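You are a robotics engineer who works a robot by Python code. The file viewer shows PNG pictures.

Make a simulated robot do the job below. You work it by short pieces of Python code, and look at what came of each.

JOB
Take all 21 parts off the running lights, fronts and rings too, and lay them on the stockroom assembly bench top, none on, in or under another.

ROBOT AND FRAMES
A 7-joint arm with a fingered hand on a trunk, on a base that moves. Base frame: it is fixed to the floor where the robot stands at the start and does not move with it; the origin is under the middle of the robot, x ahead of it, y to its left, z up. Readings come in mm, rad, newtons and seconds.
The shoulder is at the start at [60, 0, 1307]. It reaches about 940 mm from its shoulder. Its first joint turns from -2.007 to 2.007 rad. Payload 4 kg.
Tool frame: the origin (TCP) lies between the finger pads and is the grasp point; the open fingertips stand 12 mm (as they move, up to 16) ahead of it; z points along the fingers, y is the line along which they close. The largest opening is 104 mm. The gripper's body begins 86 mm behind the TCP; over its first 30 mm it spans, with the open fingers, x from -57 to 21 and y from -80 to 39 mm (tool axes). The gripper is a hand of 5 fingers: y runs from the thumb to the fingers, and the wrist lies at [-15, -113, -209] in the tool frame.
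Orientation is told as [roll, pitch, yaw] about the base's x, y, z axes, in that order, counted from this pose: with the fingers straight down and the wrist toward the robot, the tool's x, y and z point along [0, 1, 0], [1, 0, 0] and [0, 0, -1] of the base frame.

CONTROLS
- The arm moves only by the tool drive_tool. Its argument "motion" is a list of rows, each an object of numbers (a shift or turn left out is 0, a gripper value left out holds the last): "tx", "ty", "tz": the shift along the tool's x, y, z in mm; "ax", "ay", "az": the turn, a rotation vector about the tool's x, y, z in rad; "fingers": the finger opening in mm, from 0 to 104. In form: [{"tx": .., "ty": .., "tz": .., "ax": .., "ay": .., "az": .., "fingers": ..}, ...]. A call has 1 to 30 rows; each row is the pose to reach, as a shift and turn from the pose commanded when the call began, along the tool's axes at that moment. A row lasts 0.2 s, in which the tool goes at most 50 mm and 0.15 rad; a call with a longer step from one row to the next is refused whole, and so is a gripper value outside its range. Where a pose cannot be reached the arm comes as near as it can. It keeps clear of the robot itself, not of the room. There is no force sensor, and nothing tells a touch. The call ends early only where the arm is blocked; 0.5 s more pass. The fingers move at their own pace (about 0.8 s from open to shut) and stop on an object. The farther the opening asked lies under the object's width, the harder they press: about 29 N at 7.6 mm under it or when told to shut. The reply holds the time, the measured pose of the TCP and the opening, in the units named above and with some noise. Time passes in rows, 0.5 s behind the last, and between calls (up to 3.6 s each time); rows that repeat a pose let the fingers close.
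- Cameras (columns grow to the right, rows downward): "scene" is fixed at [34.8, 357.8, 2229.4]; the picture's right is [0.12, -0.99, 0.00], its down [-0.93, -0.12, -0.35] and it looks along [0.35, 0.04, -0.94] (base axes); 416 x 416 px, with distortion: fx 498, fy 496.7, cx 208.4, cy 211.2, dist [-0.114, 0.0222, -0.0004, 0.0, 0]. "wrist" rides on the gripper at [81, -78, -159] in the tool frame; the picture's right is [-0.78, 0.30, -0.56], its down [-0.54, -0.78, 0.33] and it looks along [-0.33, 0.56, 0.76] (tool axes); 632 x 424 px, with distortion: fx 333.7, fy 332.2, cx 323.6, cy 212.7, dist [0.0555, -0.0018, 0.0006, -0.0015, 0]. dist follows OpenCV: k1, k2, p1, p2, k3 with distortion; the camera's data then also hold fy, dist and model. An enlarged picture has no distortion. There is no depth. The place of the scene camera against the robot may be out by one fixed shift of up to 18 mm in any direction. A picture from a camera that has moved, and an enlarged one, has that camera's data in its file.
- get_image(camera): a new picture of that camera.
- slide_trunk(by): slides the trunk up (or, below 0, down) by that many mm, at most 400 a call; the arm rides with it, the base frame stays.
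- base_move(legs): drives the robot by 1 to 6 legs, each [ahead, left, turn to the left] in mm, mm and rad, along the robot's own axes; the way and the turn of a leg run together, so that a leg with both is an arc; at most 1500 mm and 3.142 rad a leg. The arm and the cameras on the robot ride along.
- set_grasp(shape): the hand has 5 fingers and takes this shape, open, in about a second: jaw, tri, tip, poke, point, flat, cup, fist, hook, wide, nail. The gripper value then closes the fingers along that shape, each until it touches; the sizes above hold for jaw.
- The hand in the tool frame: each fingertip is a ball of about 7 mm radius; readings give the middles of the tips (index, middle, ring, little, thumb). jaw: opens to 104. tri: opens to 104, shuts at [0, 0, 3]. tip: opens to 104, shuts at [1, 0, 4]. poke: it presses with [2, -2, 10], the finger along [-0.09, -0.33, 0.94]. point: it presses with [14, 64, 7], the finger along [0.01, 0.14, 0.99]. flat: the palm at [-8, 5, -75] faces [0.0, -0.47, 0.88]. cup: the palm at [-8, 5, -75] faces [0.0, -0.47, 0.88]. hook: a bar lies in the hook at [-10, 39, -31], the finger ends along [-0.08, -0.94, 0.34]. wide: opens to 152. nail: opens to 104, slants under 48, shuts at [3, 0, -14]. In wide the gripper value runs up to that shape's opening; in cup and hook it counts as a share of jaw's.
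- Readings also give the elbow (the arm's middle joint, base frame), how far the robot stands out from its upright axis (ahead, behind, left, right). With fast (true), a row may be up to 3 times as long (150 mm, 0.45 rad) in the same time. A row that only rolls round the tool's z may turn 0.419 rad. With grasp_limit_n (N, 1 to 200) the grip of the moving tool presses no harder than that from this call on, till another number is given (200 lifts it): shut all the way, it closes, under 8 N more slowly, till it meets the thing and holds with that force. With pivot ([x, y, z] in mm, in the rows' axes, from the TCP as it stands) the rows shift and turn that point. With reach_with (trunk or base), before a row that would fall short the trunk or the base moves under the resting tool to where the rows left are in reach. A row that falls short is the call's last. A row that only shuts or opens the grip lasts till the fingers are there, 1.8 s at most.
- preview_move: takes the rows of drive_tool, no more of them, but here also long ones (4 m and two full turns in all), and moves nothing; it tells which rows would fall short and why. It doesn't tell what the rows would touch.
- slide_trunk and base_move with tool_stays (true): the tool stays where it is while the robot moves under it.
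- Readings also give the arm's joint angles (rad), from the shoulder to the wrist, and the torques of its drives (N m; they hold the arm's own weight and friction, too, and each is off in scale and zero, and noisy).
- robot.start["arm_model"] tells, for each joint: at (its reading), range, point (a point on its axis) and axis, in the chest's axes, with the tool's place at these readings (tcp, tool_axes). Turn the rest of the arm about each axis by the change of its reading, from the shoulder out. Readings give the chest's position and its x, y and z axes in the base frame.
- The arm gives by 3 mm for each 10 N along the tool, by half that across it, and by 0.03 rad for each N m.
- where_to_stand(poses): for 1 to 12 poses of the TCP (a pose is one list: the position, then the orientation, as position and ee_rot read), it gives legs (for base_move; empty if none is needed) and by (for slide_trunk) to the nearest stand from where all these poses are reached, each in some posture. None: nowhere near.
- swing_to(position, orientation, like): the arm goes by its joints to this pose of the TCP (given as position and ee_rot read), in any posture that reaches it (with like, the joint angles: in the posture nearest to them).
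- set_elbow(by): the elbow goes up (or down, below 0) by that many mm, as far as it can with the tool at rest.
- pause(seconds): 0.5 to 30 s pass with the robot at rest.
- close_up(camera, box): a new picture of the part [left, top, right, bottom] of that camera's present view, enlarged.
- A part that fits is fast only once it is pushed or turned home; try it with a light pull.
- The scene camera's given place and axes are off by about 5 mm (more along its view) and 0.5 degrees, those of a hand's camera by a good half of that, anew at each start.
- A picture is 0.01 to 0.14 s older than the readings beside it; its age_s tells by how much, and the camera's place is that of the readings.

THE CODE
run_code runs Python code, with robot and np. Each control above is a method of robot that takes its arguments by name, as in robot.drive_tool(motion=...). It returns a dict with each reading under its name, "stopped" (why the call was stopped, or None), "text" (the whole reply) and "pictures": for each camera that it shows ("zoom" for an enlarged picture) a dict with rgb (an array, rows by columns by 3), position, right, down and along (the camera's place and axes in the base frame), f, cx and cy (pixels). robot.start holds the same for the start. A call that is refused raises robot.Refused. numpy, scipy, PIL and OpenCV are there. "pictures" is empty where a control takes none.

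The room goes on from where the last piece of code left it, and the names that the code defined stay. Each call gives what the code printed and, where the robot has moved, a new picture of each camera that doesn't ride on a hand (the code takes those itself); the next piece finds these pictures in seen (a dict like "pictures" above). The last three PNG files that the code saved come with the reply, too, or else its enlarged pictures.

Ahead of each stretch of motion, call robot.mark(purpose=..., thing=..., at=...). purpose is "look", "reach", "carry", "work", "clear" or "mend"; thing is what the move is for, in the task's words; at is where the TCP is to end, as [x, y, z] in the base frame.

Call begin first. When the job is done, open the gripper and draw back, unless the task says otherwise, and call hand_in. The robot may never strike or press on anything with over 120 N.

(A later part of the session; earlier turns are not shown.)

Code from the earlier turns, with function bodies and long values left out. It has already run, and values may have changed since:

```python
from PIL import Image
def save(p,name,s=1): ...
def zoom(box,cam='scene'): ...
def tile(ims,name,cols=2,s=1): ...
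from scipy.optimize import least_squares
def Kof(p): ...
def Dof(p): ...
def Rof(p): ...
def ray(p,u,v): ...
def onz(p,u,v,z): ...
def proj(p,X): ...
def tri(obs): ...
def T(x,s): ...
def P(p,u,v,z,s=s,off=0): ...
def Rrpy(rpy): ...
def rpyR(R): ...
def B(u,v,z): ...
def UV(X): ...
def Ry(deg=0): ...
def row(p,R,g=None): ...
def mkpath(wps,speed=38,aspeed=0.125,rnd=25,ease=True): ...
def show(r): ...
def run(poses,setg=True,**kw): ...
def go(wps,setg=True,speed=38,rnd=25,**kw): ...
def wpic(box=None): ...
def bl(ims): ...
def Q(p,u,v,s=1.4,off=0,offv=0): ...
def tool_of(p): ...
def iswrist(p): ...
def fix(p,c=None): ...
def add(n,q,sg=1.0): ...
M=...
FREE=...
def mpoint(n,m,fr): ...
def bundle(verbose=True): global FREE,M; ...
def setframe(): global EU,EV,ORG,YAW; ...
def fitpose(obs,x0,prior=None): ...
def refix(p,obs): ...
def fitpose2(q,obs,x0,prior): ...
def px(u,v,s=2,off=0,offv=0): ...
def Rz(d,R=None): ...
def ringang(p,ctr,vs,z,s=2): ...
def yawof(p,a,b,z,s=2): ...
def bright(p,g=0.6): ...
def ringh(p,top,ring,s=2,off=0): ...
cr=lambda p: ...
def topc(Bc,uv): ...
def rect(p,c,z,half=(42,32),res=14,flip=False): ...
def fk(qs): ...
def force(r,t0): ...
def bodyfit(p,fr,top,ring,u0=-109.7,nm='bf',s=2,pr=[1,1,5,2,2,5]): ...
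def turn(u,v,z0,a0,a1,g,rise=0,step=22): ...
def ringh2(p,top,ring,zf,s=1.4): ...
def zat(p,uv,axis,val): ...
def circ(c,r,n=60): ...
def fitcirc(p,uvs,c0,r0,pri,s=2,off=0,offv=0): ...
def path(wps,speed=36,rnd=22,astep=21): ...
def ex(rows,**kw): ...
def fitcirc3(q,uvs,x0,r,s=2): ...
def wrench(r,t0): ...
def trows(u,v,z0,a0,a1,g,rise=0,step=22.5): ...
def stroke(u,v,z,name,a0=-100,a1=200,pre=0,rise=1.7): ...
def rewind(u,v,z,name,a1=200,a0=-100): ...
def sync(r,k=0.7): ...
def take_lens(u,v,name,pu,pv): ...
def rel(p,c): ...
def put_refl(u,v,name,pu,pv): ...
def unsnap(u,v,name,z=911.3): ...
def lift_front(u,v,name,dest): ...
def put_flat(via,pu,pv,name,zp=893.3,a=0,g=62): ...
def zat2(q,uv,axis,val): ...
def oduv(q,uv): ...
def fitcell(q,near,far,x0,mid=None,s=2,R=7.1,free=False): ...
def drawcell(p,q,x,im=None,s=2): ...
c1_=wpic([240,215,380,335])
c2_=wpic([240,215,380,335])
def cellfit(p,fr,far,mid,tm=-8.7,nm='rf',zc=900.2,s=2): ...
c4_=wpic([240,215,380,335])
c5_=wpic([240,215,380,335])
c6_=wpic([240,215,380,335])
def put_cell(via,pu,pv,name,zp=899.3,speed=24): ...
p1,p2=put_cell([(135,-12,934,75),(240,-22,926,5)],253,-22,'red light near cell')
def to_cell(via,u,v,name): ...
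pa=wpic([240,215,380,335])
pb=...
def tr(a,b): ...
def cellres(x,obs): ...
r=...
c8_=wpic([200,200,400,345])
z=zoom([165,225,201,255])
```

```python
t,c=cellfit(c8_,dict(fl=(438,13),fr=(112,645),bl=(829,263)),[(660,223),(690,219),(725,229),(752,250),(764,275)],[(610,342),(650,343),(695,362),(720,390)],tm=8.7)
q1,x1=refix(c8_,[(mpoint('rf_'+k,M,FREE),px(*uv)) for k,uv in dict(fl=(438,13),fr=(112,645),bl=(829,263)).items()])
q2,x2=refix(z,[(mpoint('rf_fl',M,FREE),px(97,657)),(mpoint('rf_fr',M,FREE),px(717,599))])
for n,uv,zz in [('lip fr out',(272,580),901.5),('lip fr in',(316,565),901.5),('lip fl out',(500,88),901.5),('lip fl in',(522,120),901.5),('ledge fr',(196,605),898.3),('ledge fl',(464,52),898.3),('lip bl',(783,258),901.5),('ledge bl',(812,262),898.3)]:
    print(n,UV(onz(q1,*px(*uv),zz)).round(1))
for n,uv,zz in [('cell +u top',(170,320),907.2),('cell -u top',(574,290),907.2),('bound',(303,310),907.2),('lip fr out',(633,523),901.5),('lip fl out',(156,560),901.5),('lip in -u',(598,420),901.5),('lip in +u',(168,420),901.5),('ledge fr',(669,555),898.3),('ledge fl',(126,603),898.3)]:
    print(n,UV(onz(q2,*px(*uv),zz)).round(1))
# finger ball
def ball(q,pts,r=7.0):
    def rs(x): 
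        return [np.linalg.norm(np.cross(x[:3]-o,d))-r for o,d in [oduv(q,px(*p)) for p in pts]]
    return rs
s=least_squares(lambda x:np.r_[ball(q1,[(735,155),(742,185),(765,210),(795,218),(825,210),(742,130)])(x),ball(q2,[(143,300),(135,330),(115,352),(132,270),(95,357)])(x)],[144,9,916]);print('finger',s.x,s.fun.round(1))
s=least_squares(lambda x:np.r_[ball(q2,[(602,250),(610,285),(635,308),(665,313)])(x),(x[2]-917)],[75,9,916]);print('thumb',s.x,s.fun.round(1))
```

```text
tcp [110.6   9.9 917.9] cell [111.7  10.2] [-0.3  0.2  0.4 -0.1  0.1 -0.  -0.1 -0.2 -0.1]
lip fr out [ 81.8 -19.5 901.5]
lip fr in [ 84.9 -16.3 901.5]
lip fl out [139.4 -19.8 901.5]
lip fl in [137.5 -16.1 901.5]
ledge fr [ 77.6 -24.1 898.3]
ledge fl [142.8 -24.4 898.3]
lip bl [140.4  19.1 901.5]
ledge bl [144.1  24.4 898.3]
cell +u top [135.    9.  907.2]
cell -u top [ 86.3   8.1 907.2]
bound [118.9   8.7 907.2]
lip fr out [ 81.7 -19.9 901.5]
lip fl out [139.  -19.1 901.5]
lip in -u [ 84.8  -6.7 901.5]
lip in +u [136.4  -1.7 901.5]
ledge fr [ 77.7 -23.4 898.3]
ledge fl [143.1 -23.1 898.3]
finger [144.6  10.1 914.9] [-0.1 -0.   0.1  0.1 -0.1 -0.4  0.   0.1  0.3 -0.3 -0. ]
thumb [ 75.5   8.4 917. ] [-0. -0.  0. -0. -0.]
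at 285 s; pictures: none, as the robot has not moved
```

```python
u,v=109.4,9.2
robot.mark(purpose='mend',thing='red light far cell',at=list(B(u,v,910.3)))
r=ex([(u+.6,v,914.5,90,54),(u,v,910.6,90,53),(u,v,910.3,90,0),(u,v,910.3,90,0)],grasp_limit_n=4)
print(r['fingertips'][0],r['fingertips'][4])
pa2=wpic([240,215,380,335])
r=ex([(u,v,z,90,0) for z in (911.7,913,914.5)])
print(r['fingertips'][0],r['fingertips'][4])
pb2=wpic([240,215,380,335]);tile([pa2,pb2,pa,c6_],'a.png')
```

```text
t 286.9 uvz [109.    9.9 911.5] cmd [109.4   9.2 910.3] rot [  0.3  -0.1 102.1] gap 46.4 stopped None
[-0.3, 30.2, 2.9] [0.1, -30.0, 2.8]
t 287.8 uvz [110.4   9.4 913.7] cmd [109.4   9.2 914.5] rot [  0.3   0.  102.1] gap 43.7 stopped None
[0.2, 29.7, 3.5] [-0.2, -29.2, 3.4]
at 288 s; pictures: scene, a.png
```

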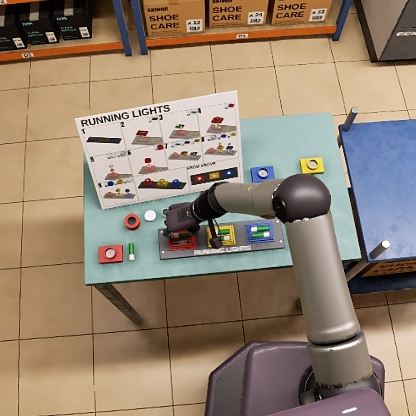

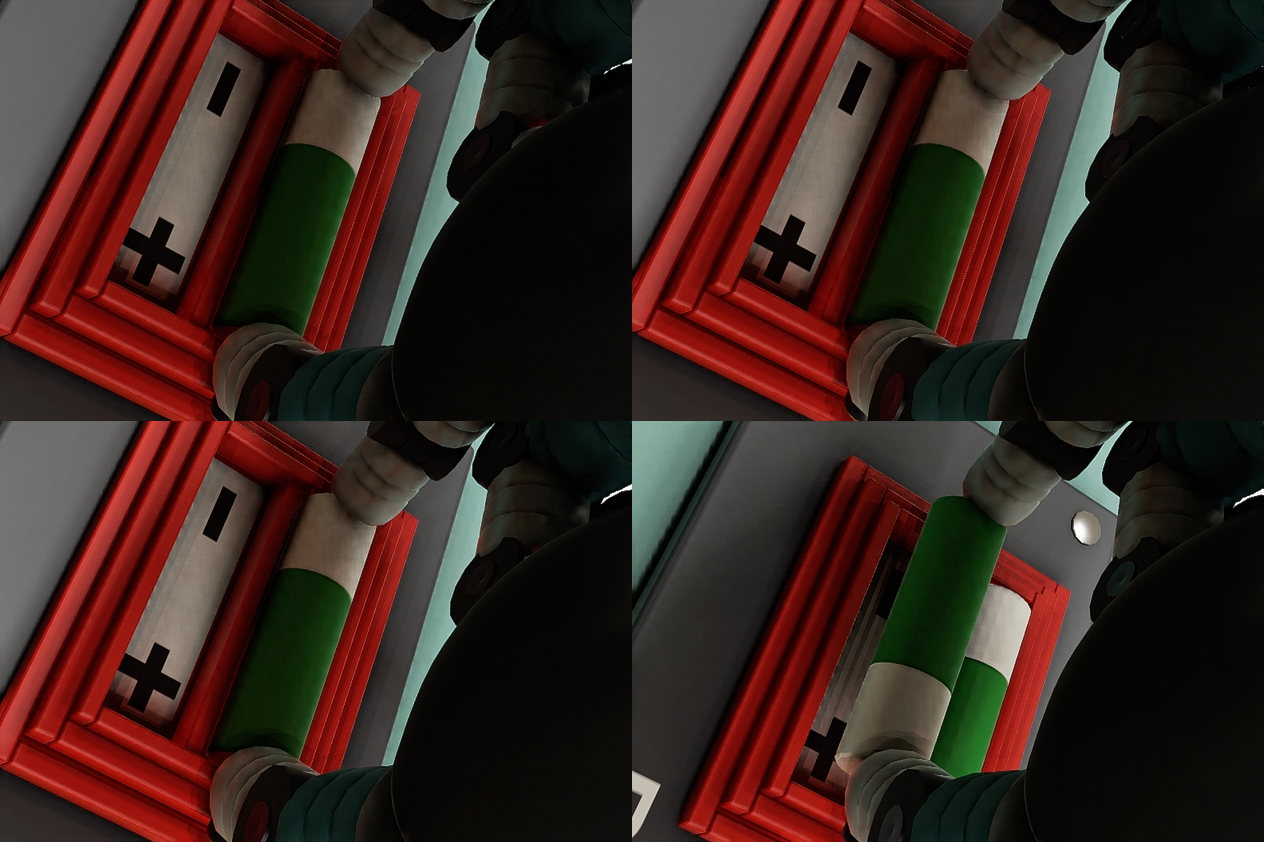

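```python
import cv2
def shift(a,b,cx,cy,h=18,m=14):
    A=cv2.cvtColor(a['rgb'],cv2.COLOR_RGB2GRAY).astype(np.float32);Bq=cv2.cvtColor(b['rgb'],cv2.COLOR_RGB2GRAY).astype(np.float32)
    A=cv2.copyMakeBorder(A,40,40,40,40,cv2.BORDER_REPLICATE);Bq=cv2.copyMakeBorder(Bq,40,40,40,40,cv2.BORDER_REPLICATE);cx+=40;cy+=40
    R=cv2.matchTemplate(Bq[cy-h-m:cy+h+m,cx-h-m:cx+h+m],A[cy-h:cy+h,cx-h:cx+h],cv2.TM_CCOEFF_NORMED);_,mx,_,l=cv2.minMaxLoc(R);return l[0]-m,l[1]-m,round(mx,2)
pb3=wpic([240,215,380,335])
for n,c in dict(plus=(153,250),minus=(224,88),frame_fr=(20,330),frame_bl=(412,95),ledge=(50,305),bound=(300,148),bound2=(348,170),finger=(350,62),thumb=(230,340),platecorner=(468,28)).items(): print(n,shift(pa2,pb2,*c),shift(pa2,pb3,*c))
```

```text
plus (-1, -3, 0.97) (-1, -3, 0.97)
minus (-1, -1, 1.0) (-1, -1, 1.0)
frame_fr (1, -5, 0.98) (1, -5, 0.98)
frame_bl (-4, 5, 0.85) (-4, 5, 0.85)
ledge (0, -3, 0.96) (0, -3, 0.96)
bound (-2, 0, 0.99) (-2, 0, 0.99)
bound2 (-3, 0, 0.97) (-3, 0, 0.97)
finger (-6, -1, 0.8) (-6, -1, 0.8)
thumb (1, -4, 0.97) (1, -4, 0.97)
platecorner (-1, 2, 0.86) (-1, 2, 0.86)
at 288 s; pictures: 454_zoom.png
```

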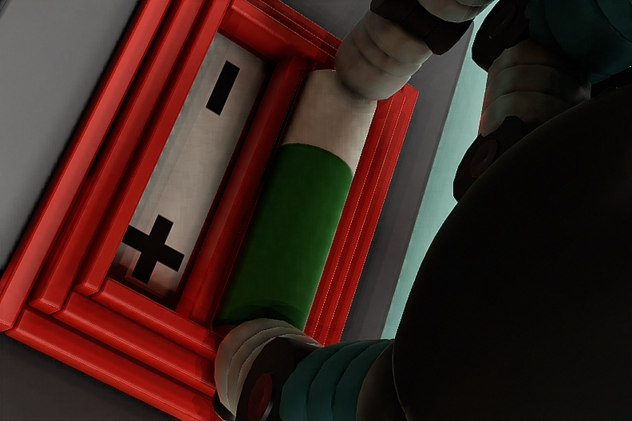

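```python
robot.mark(purpose='carry',thing='red light far cell',at=list(B(227,-22,899.3)))
r=ex([(u,v,z,90,0) for z in (916,917.7,919.7,922,924.5)])
print(r['fingertips'][0],r['fingertips'][4])
pb4=wpic([240,215,380,335]);tile([pb3,pb4],'a.png')
```

```text
t 289.4 uvz [109.2  10.5 924. ] cmd [109.4   9.2 924.5] rot [  0.3   0.  102.1] gap 31.0 stopped None
[1.0, 19.1, 3.3] [0.0, -22.9, 3.1]
at 289 s; pictures: scene, a.png
```

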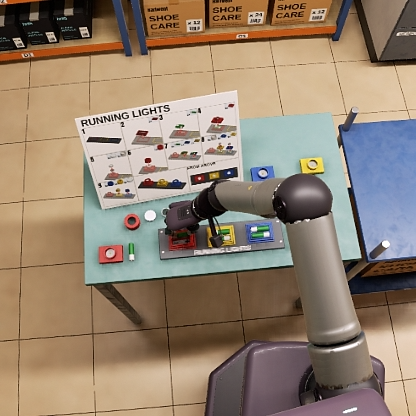

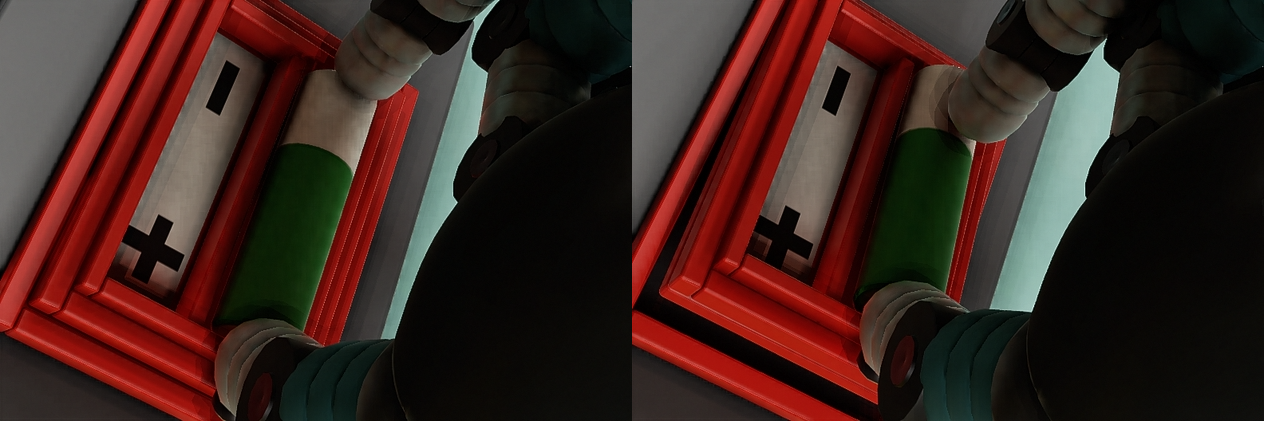

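```python
n1=wpic([268,275,338,325]);n2=wpic([295,215,365,265]);z1=zoom([176,227,196,247]);z2=zoom([163,228,183,248])
tile([bright(n1,.5),bright(n2,.5)],'a.png');tile([bright(z2,.5),bright(z1,.5)],'b.png',s=1.5)
```

```text
at 292 s; pictures: a.png, b.png
```

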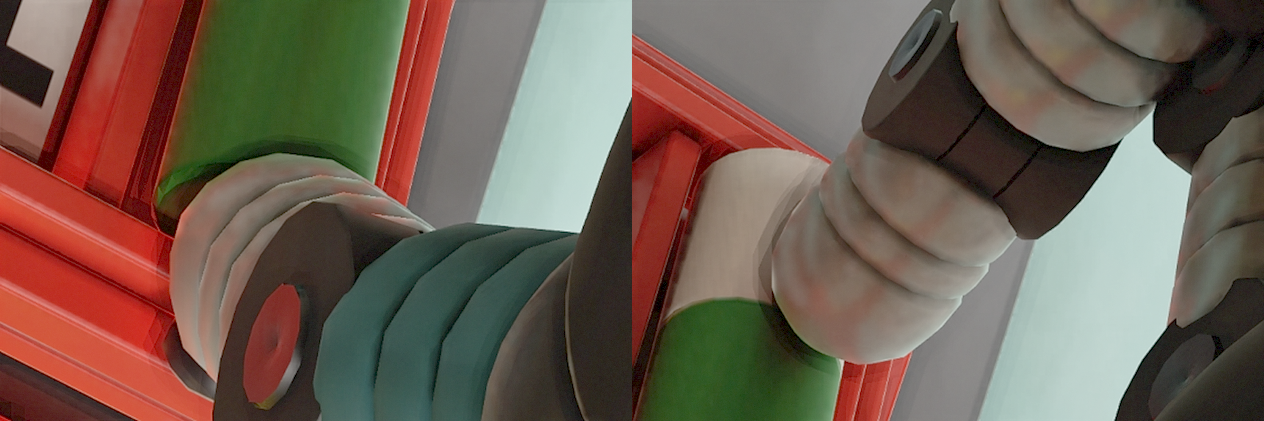

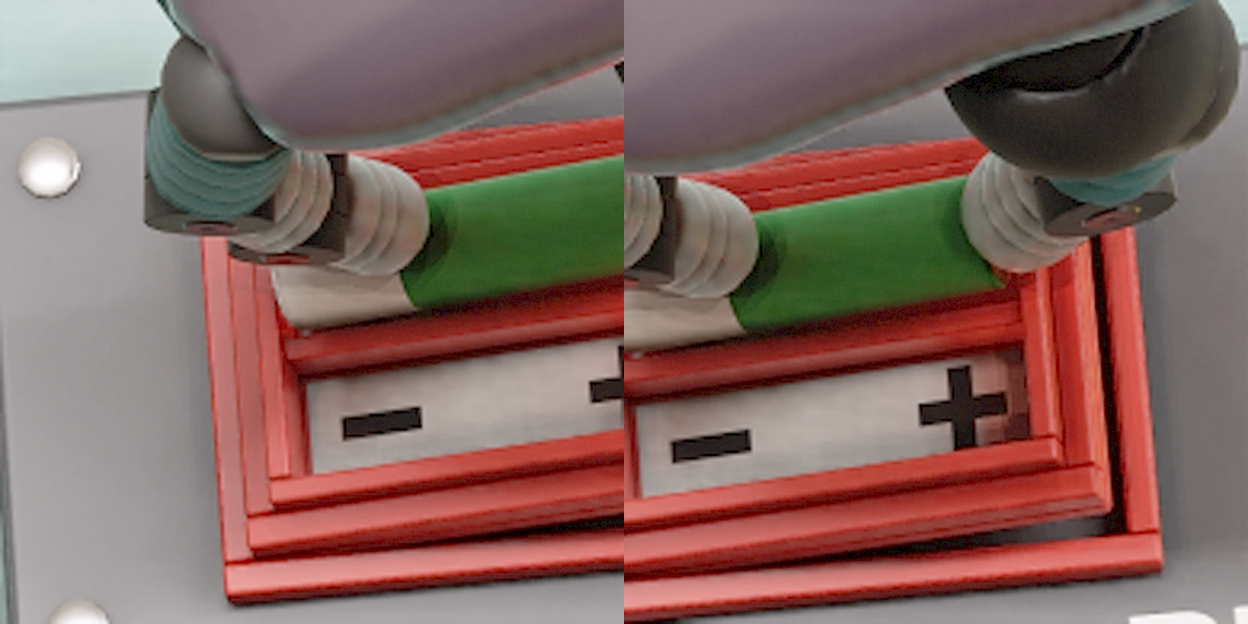

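```python
def intool(p,uv,x):
    q=fix(p);t,R=tool_of(p);o,d=ray(q,*uv);o=R.T@(o-t);d=R.T@d;return o+d*(x-o[0])/d[0]
for x in (0,2,4,6):
    print(x,[intool(n1,uv,x).round(1)[1:] for uv in [(172,326),(164,345),(170,370),(190,388),(213,397)]])
def balltool(p,pts,x=0):
    q=fix(p);t,R=tool_of(p);rays=[(R.T@(o-t),R.T@d) for o,d in [ray(q,*uv) for uv in pts]]
    s=least_squares(lambda c:[np.linalg.norm(np.cross(np.r_[x,c[:2]]-o,d))-c[2] for o,d in rays],[0,3,7]);return s.x.round(1),s.fun.round(1)
print(balltool(n1,[(170,270),(175,225),(195,188),(230,163),(275,154),(178,320),(195,360)]))
print(balltool(n2,[(141,270),(150,225),(155,310),(185,345),(230,364),(270,355)]))
def cropup(p,box,s=6,g=.5): return np.array(Image.fromarray(bright(p,g)).crop(box).resize(((box[2]-box[0])*s,(box[3]-box[1])*s),Image.LANCZOS))
tile([cropup(pb3,(190,311,310,421),5),cropup(c6_,(190,311,310,421),5),cropup(c4_,(190,311,310,421),5),cropup(p2,(210,311,330,421),5)],'a.png')
```

```text
0 [array([-23.6,  17.1]), array([-25. ,  17.3]), array([-27. ,  14.9]), array([-28.6,  10.8]), array([-29.5,   7. ])]
2 [array([-25. ,  12.6]), array([-26.3,  12.7]), array([-28.3,  10.3]), array([-29.8,   6.4]), array([-30.8,   2.7])]
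4 [array([-26.4,   8. ]), array([-27.7,   8.1]), array([-29.6,   5.8]), array([-31.1,   2. ]), array([-32. ,  -1.7])]
6 [array([-27.8,   3.4]), array([-29. ,   3.5]), array([-30.9,   1.3]), array([-32.4,  -2.4]), array([-33.2,  -6. ])]
(array([-21.3,   3.4,   7.6]), array([-0.3,  0.1,  0.2,  0.1, -0.2, -0.2,  0.2]))
(array([-12.8,  46.2,  44. ]), array([ 0. ,  3.4, -1.9, -2.5, -1. ,  1.9]))
at 292 s; pictures: a.png
```

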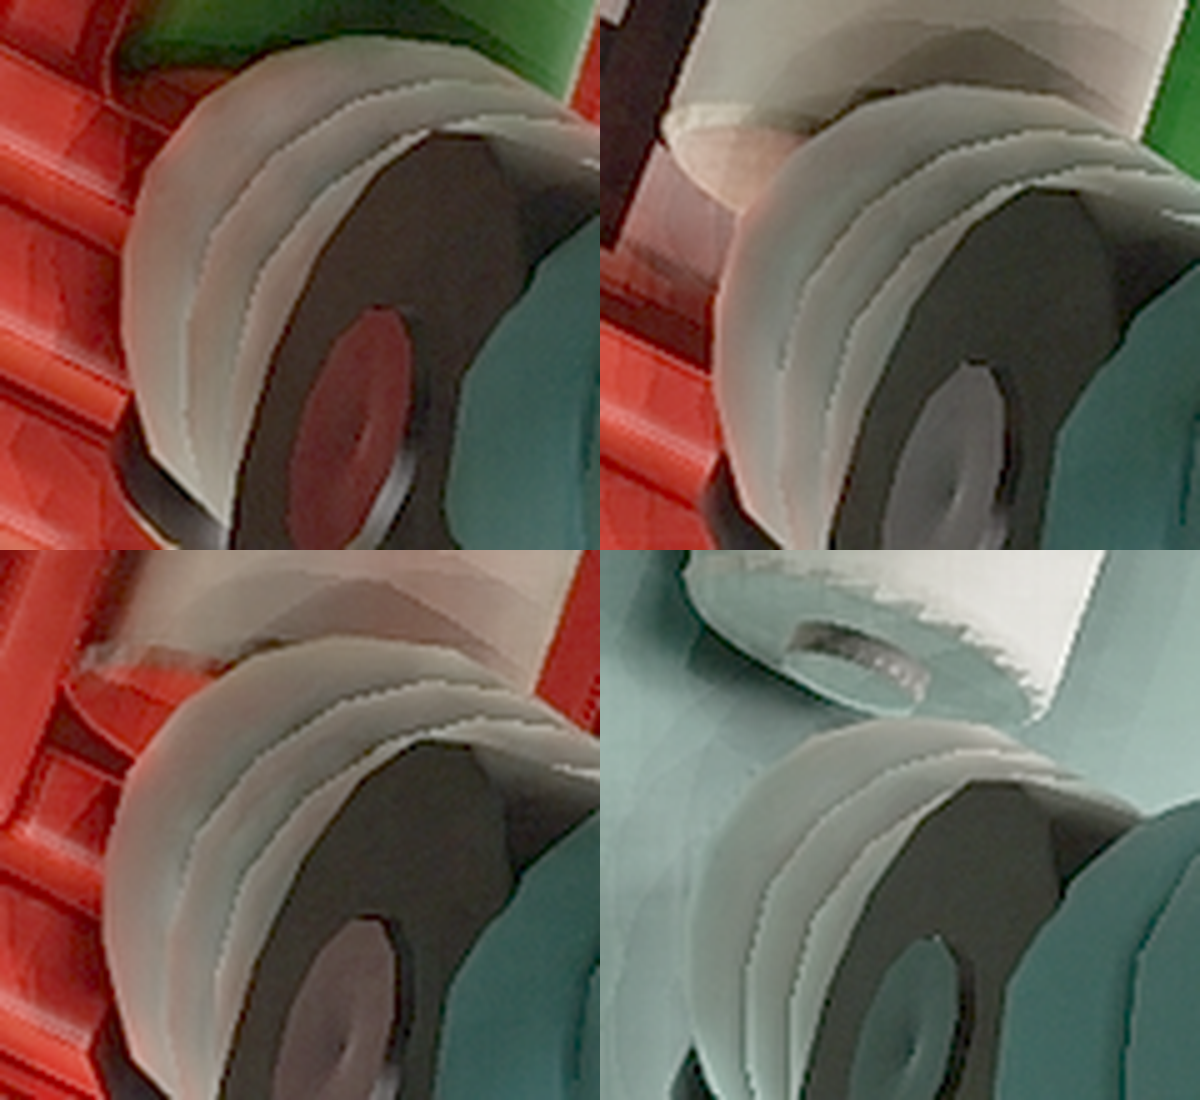

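```python
save(bright(c6_,.7),'a.png',2);save(bright(pb3,.7),'b.png',2);save(bright(p1,.7),'c.png',2)
```

```text
at 292 s; pictures: a.png, b.png, c.png
```

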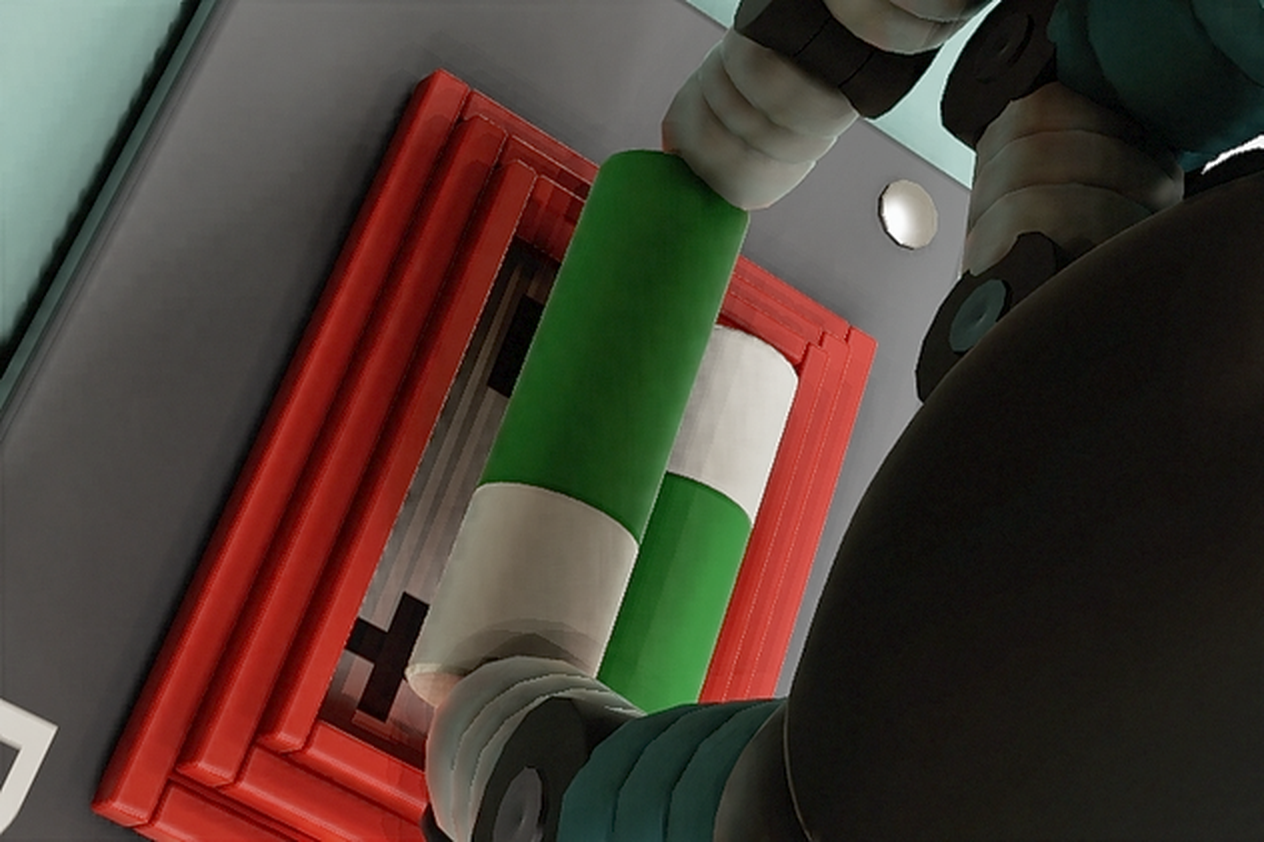

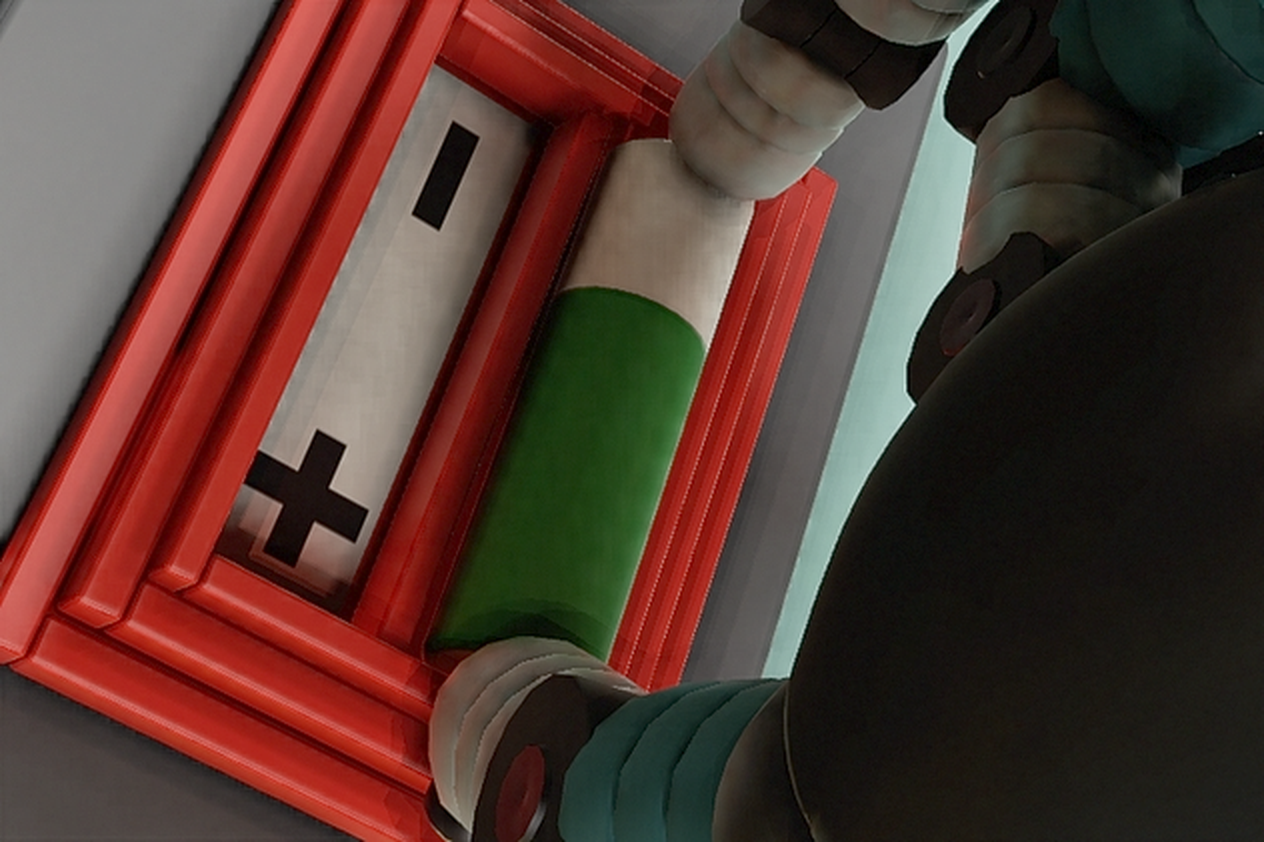

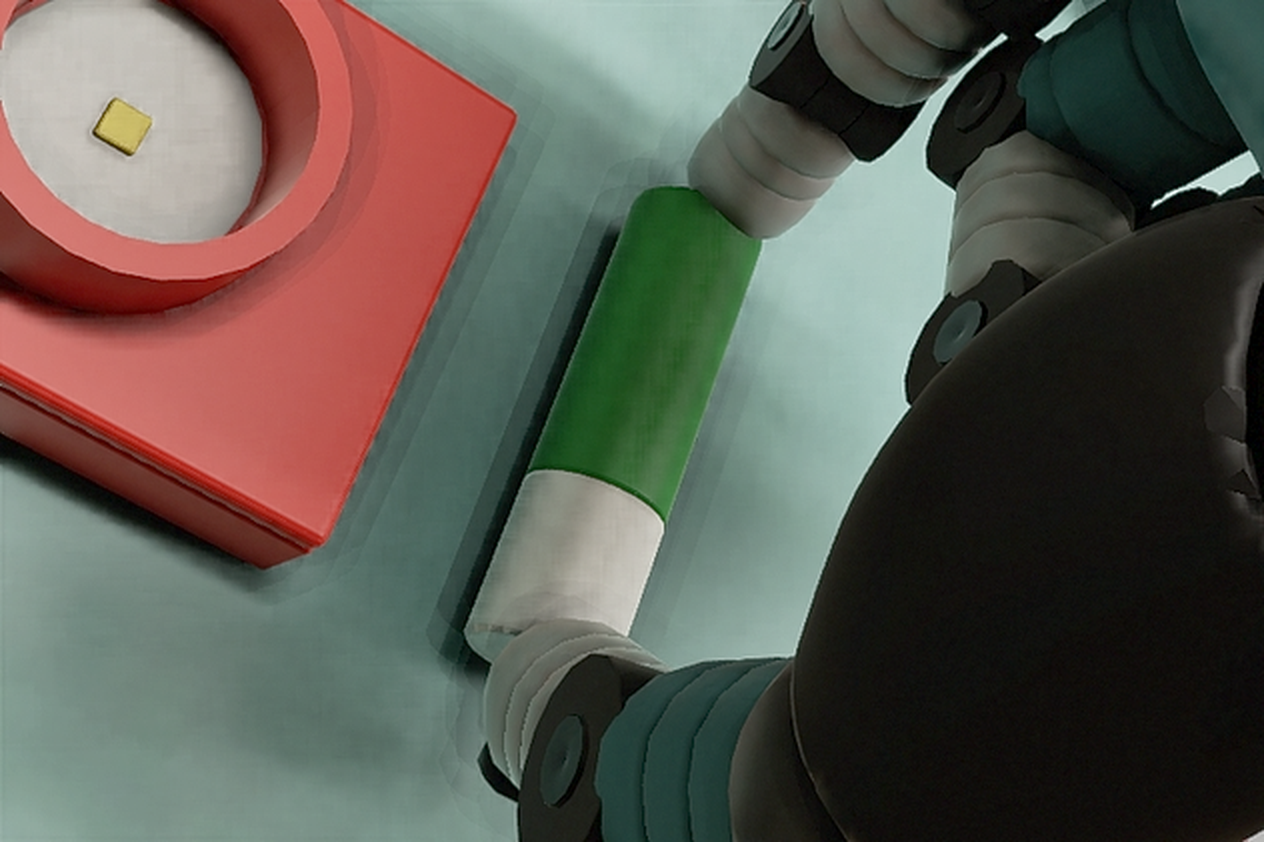

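```python
def trays(p,pts):
    q=fix(p);t,R=tool_of(p);return [(R.T@(o-t),R.T@d) for o,d in [ray(q,*px(*uv)) for uv in pts]]
def cellt(p,circs,sil,x0=(0,0,11,0,0),fixx=None):
    obs=[(o,d,t) for t,pts in circs for o,d in trays(p,pts)]+[(o,d,None) for o,d in trays(p,sil)]
    def rs(x):
        c=x[:3];a=np.array([x[3],1,x[4]]);a=a/np.linalg.norm(a);out=[]
        for o,d,t in obs:
            if t is None: n=np.cross(a,d);n/=np.linalg.norm(n);out.append(abs((o-c)@n)-7.05)
            else: s=(t-(o-c)@a)/(d@a);out.append(np.linalg.norm(o+s*d-c-t*a)-7.05)
        return np.r_[out,x[3]*5,x[4]*5,0 if fixx is None else (x[0]-fixx)*5]
    s=least_squares(rs,x0);return s.x.round(2),s.fun.round(1)
def ballt(p,pts,r=7,x=0,y0=30):
    rays=trays(p,pts);s=least_squares(lambda c:[np.linalg.norm(np.cross(np.r_[x,c]-o,d))-r for o,d in rays],[y0,3]);return s.x.round(1),s.fun.round(1)
A=dict(p=c6_,circs=[(24.3,[(612,155),(640,150),(665,152)]),(-8.7,[(484,484),(530,484),(590,505),(636,540)]),(-24.3,[(410,664),(405,675),(420,697)])],sil=[(590,190),(540,330),(490,465),(440,585),(745,235),(700,360),(650,505),(605,655)])
print('c6',cellt(**A),cellt(**A,fixx=0))
Bq=dict(p=pb3,circs=[(24.3,[(622,146),(645,139),(668,139)]),(8.7,[(562,292),(600,287),(660,303),(703,345)]),(-24.3,[(427,650)])],sil=[(600,185),(570,265),(745,235),(712,335),(660,500),(612,645)])
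print('pb3',cellt(**Bq),cellt(**Bq,fixx=0))
print('finger c6',ballt(c6_,[(663,135),(668,112),(750,210),(770,207),(795,188)]),'pb3',ballt(pb3,[(670,130),(675,110),(685,165),(715,190),(745,200),(775,195)]))
print('thumb c6',ballt(c6_,[(427,740),(438,705),(470,673),(505,658),(545,656)],7.6,0,-30),'pb3',ballt(pb3,[(429,720),(440,685),(470,655),(505,639),(545,637)],7.6,0,-30))
qq,xx=refix(pb3,[(mpoint('rf_bl',M,FREE),px(837,182)),(mpoint('rf_fr',M,FREE),px(-7,655))]);print(UV(tool_of(pb3)[0]+xx[:3]),xx)
```

```text
c6 (array([ 1. , -1.4,  9.6, -0. ,  0. ]), array([ 0.1, -0.1, -0. ,  0.2, -0. , -0.2,  0.2,  0.3,  0. ,  0.1,  0.2, -0.1, -0.3, -0. ,  0.1, -0.1, -0.2,  0.3, -0. ,  0.1,  0. ])) (array([ 0.1, -0.5, 11.7,  0. ,  0. ]), array([ 0.2,  0.2,  0.3,  0.2,  0.2,  0.1,  0.3,  0.2,  0.2,  0.8,  0.3, -0. , -0.2,  0.1,  0.2, -0. , -0.1,  0.4,  0. ,  0. ,  0.2]))
pb3 (array([-0.7,  1.5, 12.2,  0. ,  0. ]), array([-0.2, -0. ,  0.2,  0.1, -0. ,  0. , -0.3, -0. , -0.1, -0.1, -0. , -0.1,  0.1,  0.1,  0. ,  0.1,  0. ])) (array([-0. ,  0.7, 10.8,  0. ,  0. ]), array([-0.2, -0. ,  0.2,  0.1, -0. ,  0.1, -0.3, -0. , -0.1, -0.1, -0.1, -0.1,  0.1,  0.1,  0. ,  0.1, -0. ]))
finger c6 (array([28. ,  3.1]), array([ 0.1, -0.1, -0. ,  0.1, -0.1])) pb3 (array([28.9,  2.3]), array([ 0.2, -0.2,  0. , -0.1,  0.1, -0. ]))
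thumb c6 (array([-30.4,   1.9]), array([-0.1,  0.1, -0. , -0.1,  0. ])) pb3 (array([-28.7,   3. ]), array([-0.1,  0.1, -0. , -0. ,  0. ]))
[108.9   8.3 912.9] [-1.6 -0.7  0.5  1.9 -1.2 -4.1]
at 292 s; pictures: none, as the robot has not moved
```

```python
Cq=dict(p=pa,circs=[(24.3,[(620,150),(640,144),(663,143)]),(8.7,[(560,297),(600,294),(660,313),(700,350)]),(-24.3,[(413,660)])],sil=[(600,190),(570,270),(745,240),(705,350),(655,510),(603,665)])
print('pa',cellt(**Cq)[0],cellt(**Cq,fixx=0)[0],ballt(pa,[(663,135),(668,115),(680,170),(712,198),(750,209),(780,200)]))
tile([cropup(p,(290,30,410,130),4,.7) for p in (c1_,c4_,c6_,pa,pa2,pb3)],'a.png',cols=3)
save(bright(c4_,.7),'b.png',2);save(bright(pa2,.7),'c.png',2)
```

```text
pa [-0.1  0.2 11.2  0.  -0. ] [-0.   0.1 11.1  0.  -0. ] (array([28.2,  2.8]), array([ 0.3, -0. , -0.2, -0.2,  0.2,  0.1]))
at 292 s; pictures: a.png, b.png, c.png
```

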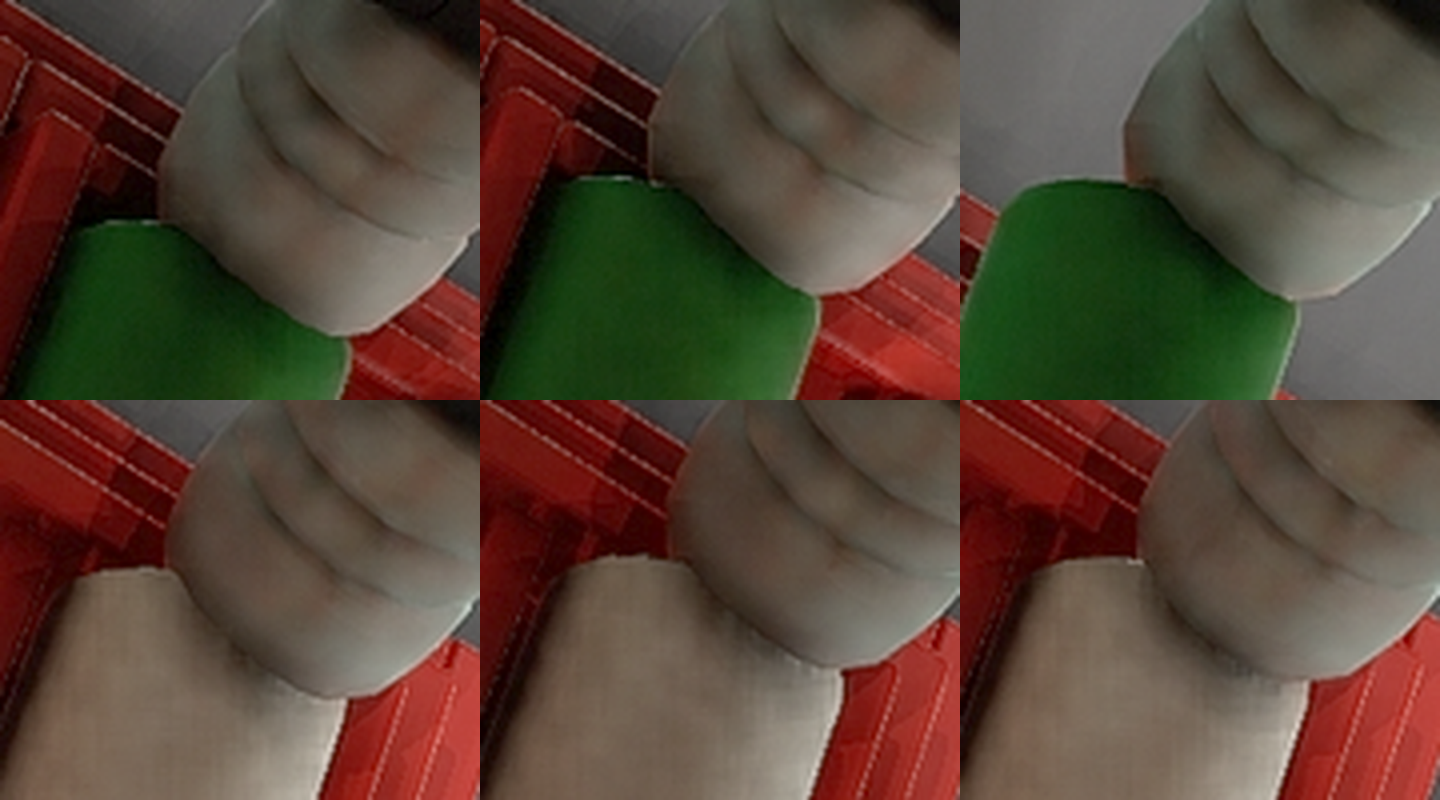

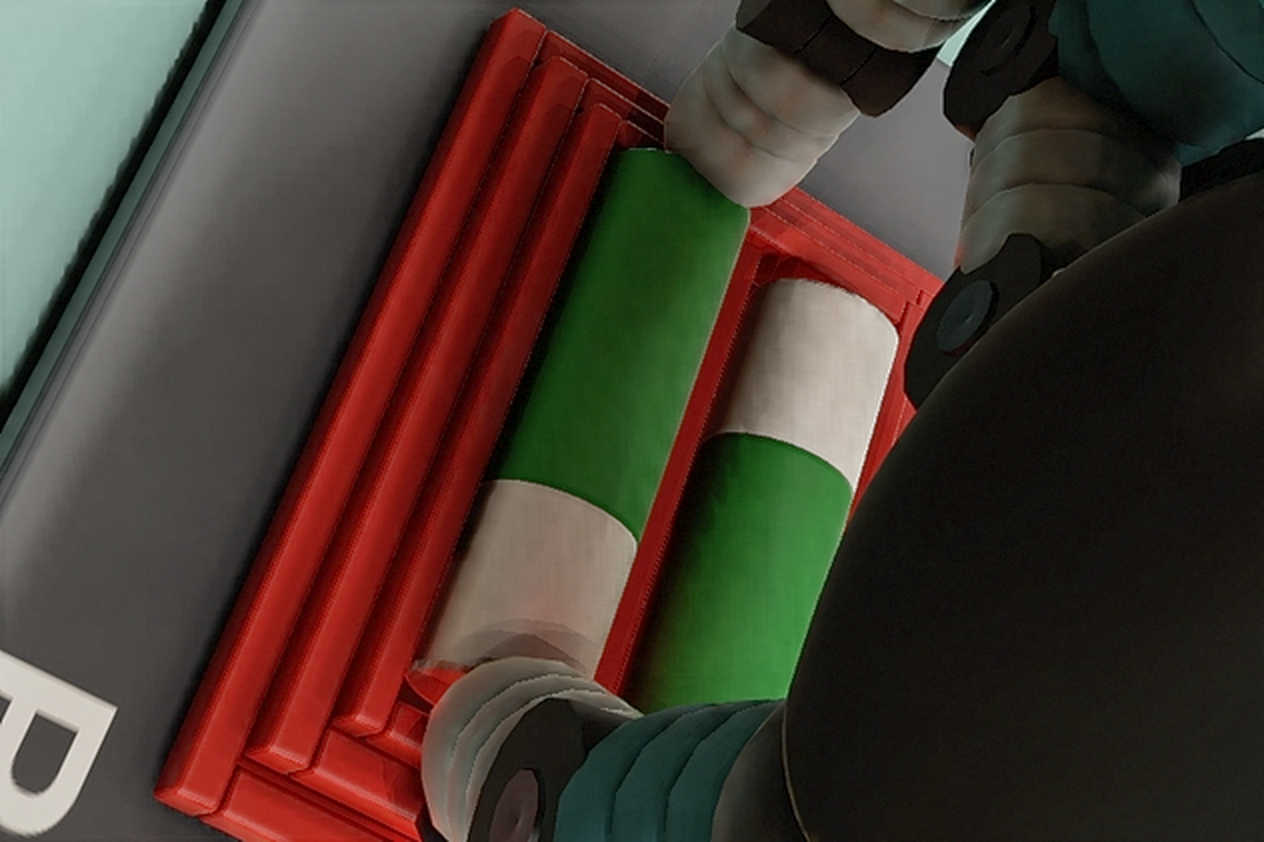

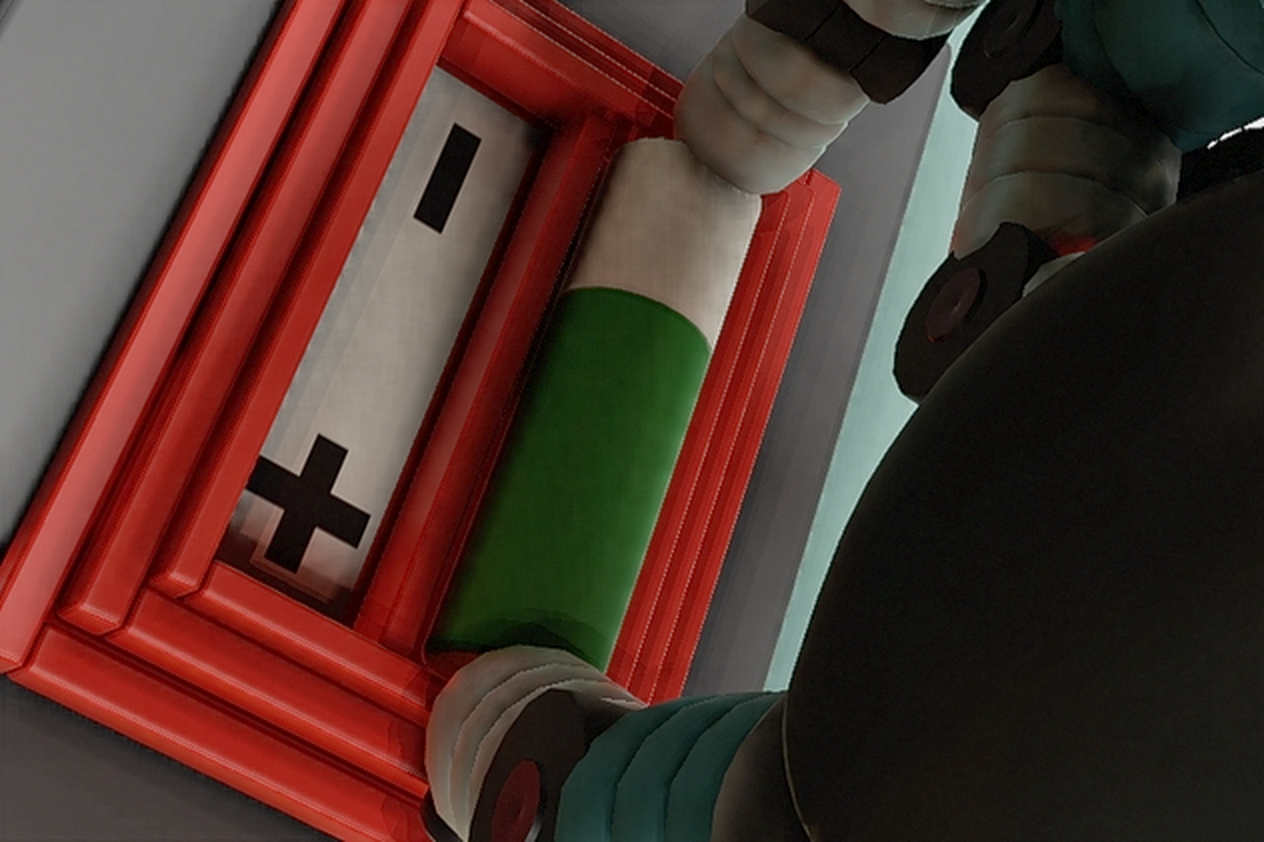

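```python
robot.mark(purpose='mend',thing='red light back and far cell',at=list(B(109.4,9.2,918)))
r=ex([(109.4,9.2,921.5,90,0),(109.4,9.2,919,90,0),(109.4,9.2,918,90,40),(109.4,9.2,918,90,50),(109.4,9.2,918,90,55)])
print(r['fingertips'])
c9_=wpic([200,200,400,345]);z=zoom([165,225,201,255]);save(c9_,'a.png',2);save(z,'b.png',2)
```

```text
t 293.1 uvz [109.7   9.8 917.5] cmd [109.4   9.2 918. ] rot [  0.3   0.  102.1] gap 54.2 stopped None
[[-0.4, 34.3, 4.4], [-9.8, -3.8, -47.9], [-25.1, -7.0, -56.2], [-36.8, -8.6, -61.7], [-0.1, -35.3, 3.3]]
at 293 s; pictures: scene, a.png, b.png
```

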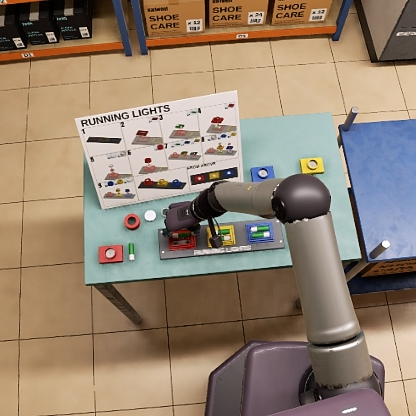

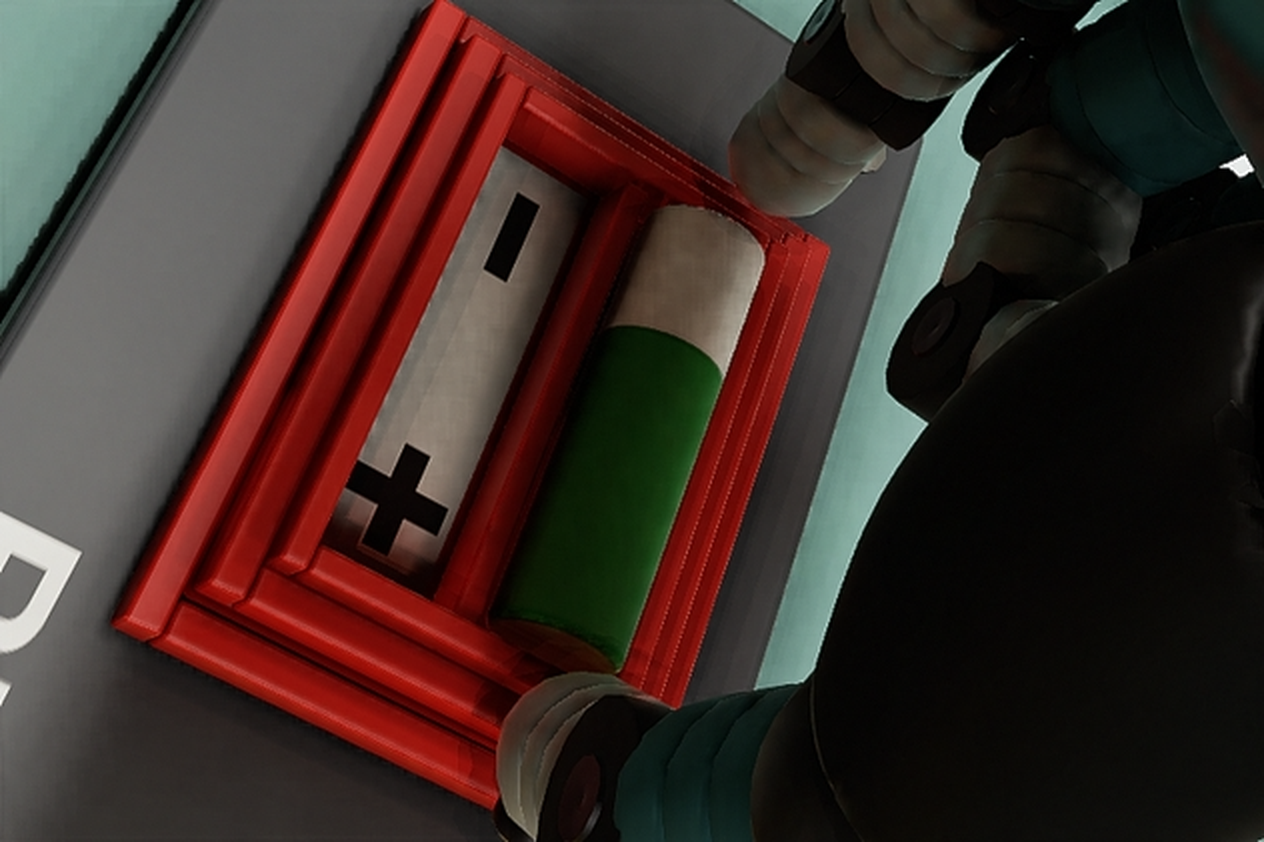

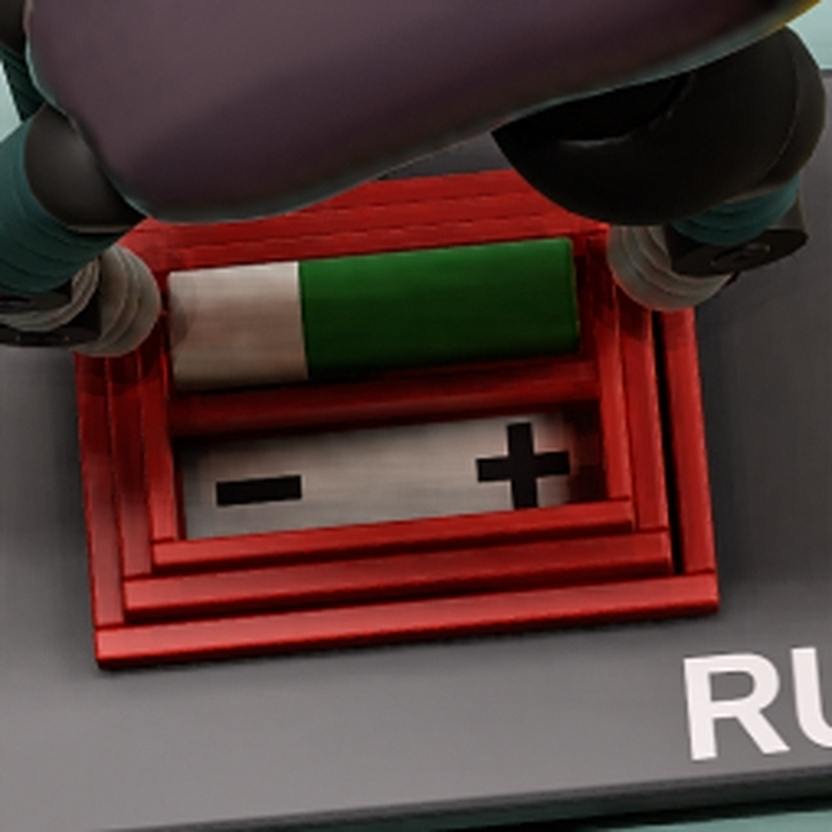

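```python
u,v=109.2,9.2
robot.mark(purpose='mend',thing='red light far cell',at=list(B(u,v,908)))
r=ex([(u,v,914.5,90,55),(u,v,913,90,55),(u,v,912.8,90,46.5),(u,v,912.6,90,46.5),(u,v,910,90,46.5),(u,v,907.8,90,46.5),(u,v,907.8,90,0)],grasp_limit_n=6)
print(r['fingertips'][0],r['fingertips'][4])
pa3=wpic([240,215,380,335]);za3=zoom([165,225,201,255])
r=ex([(u,v,z,90,0) for z in (910.5,913,915.5)])
print(r['fingertips'][0],r['fingertips'][4])
pb5=wpic([240,215,380,335]);zb5=zoom([165,225,201,255]);tile([pa3,pb5],'a.png');tile([za3,zb5],'b.png',s=1.5)
tile([cropup(p,(290,30,410,130),4,.7) for p in (c6_,pa3,pb5)],'c.png',cols=3)
```

```text
t 295.7 uvz [110.3  10.  911.4] cmd [109.2   9.2 907.8] rot [  0.1  -0.4 102.2] gap 44.0 stopped None
[0.9, 28.5, 2.9] [-0.6, -31.2, 2.9]
t 296.8 uvz [109.4  10.2 914.6] cmd [109.2   9.2 915.5] rot [  0.3   0.  102.1] gap 43.2 stopped None
[-0.6, 29.1, 4.4] [0.2, -28.9, 2.7]
at 297 s; pictures: scene, a.png, b.png, c.png
```

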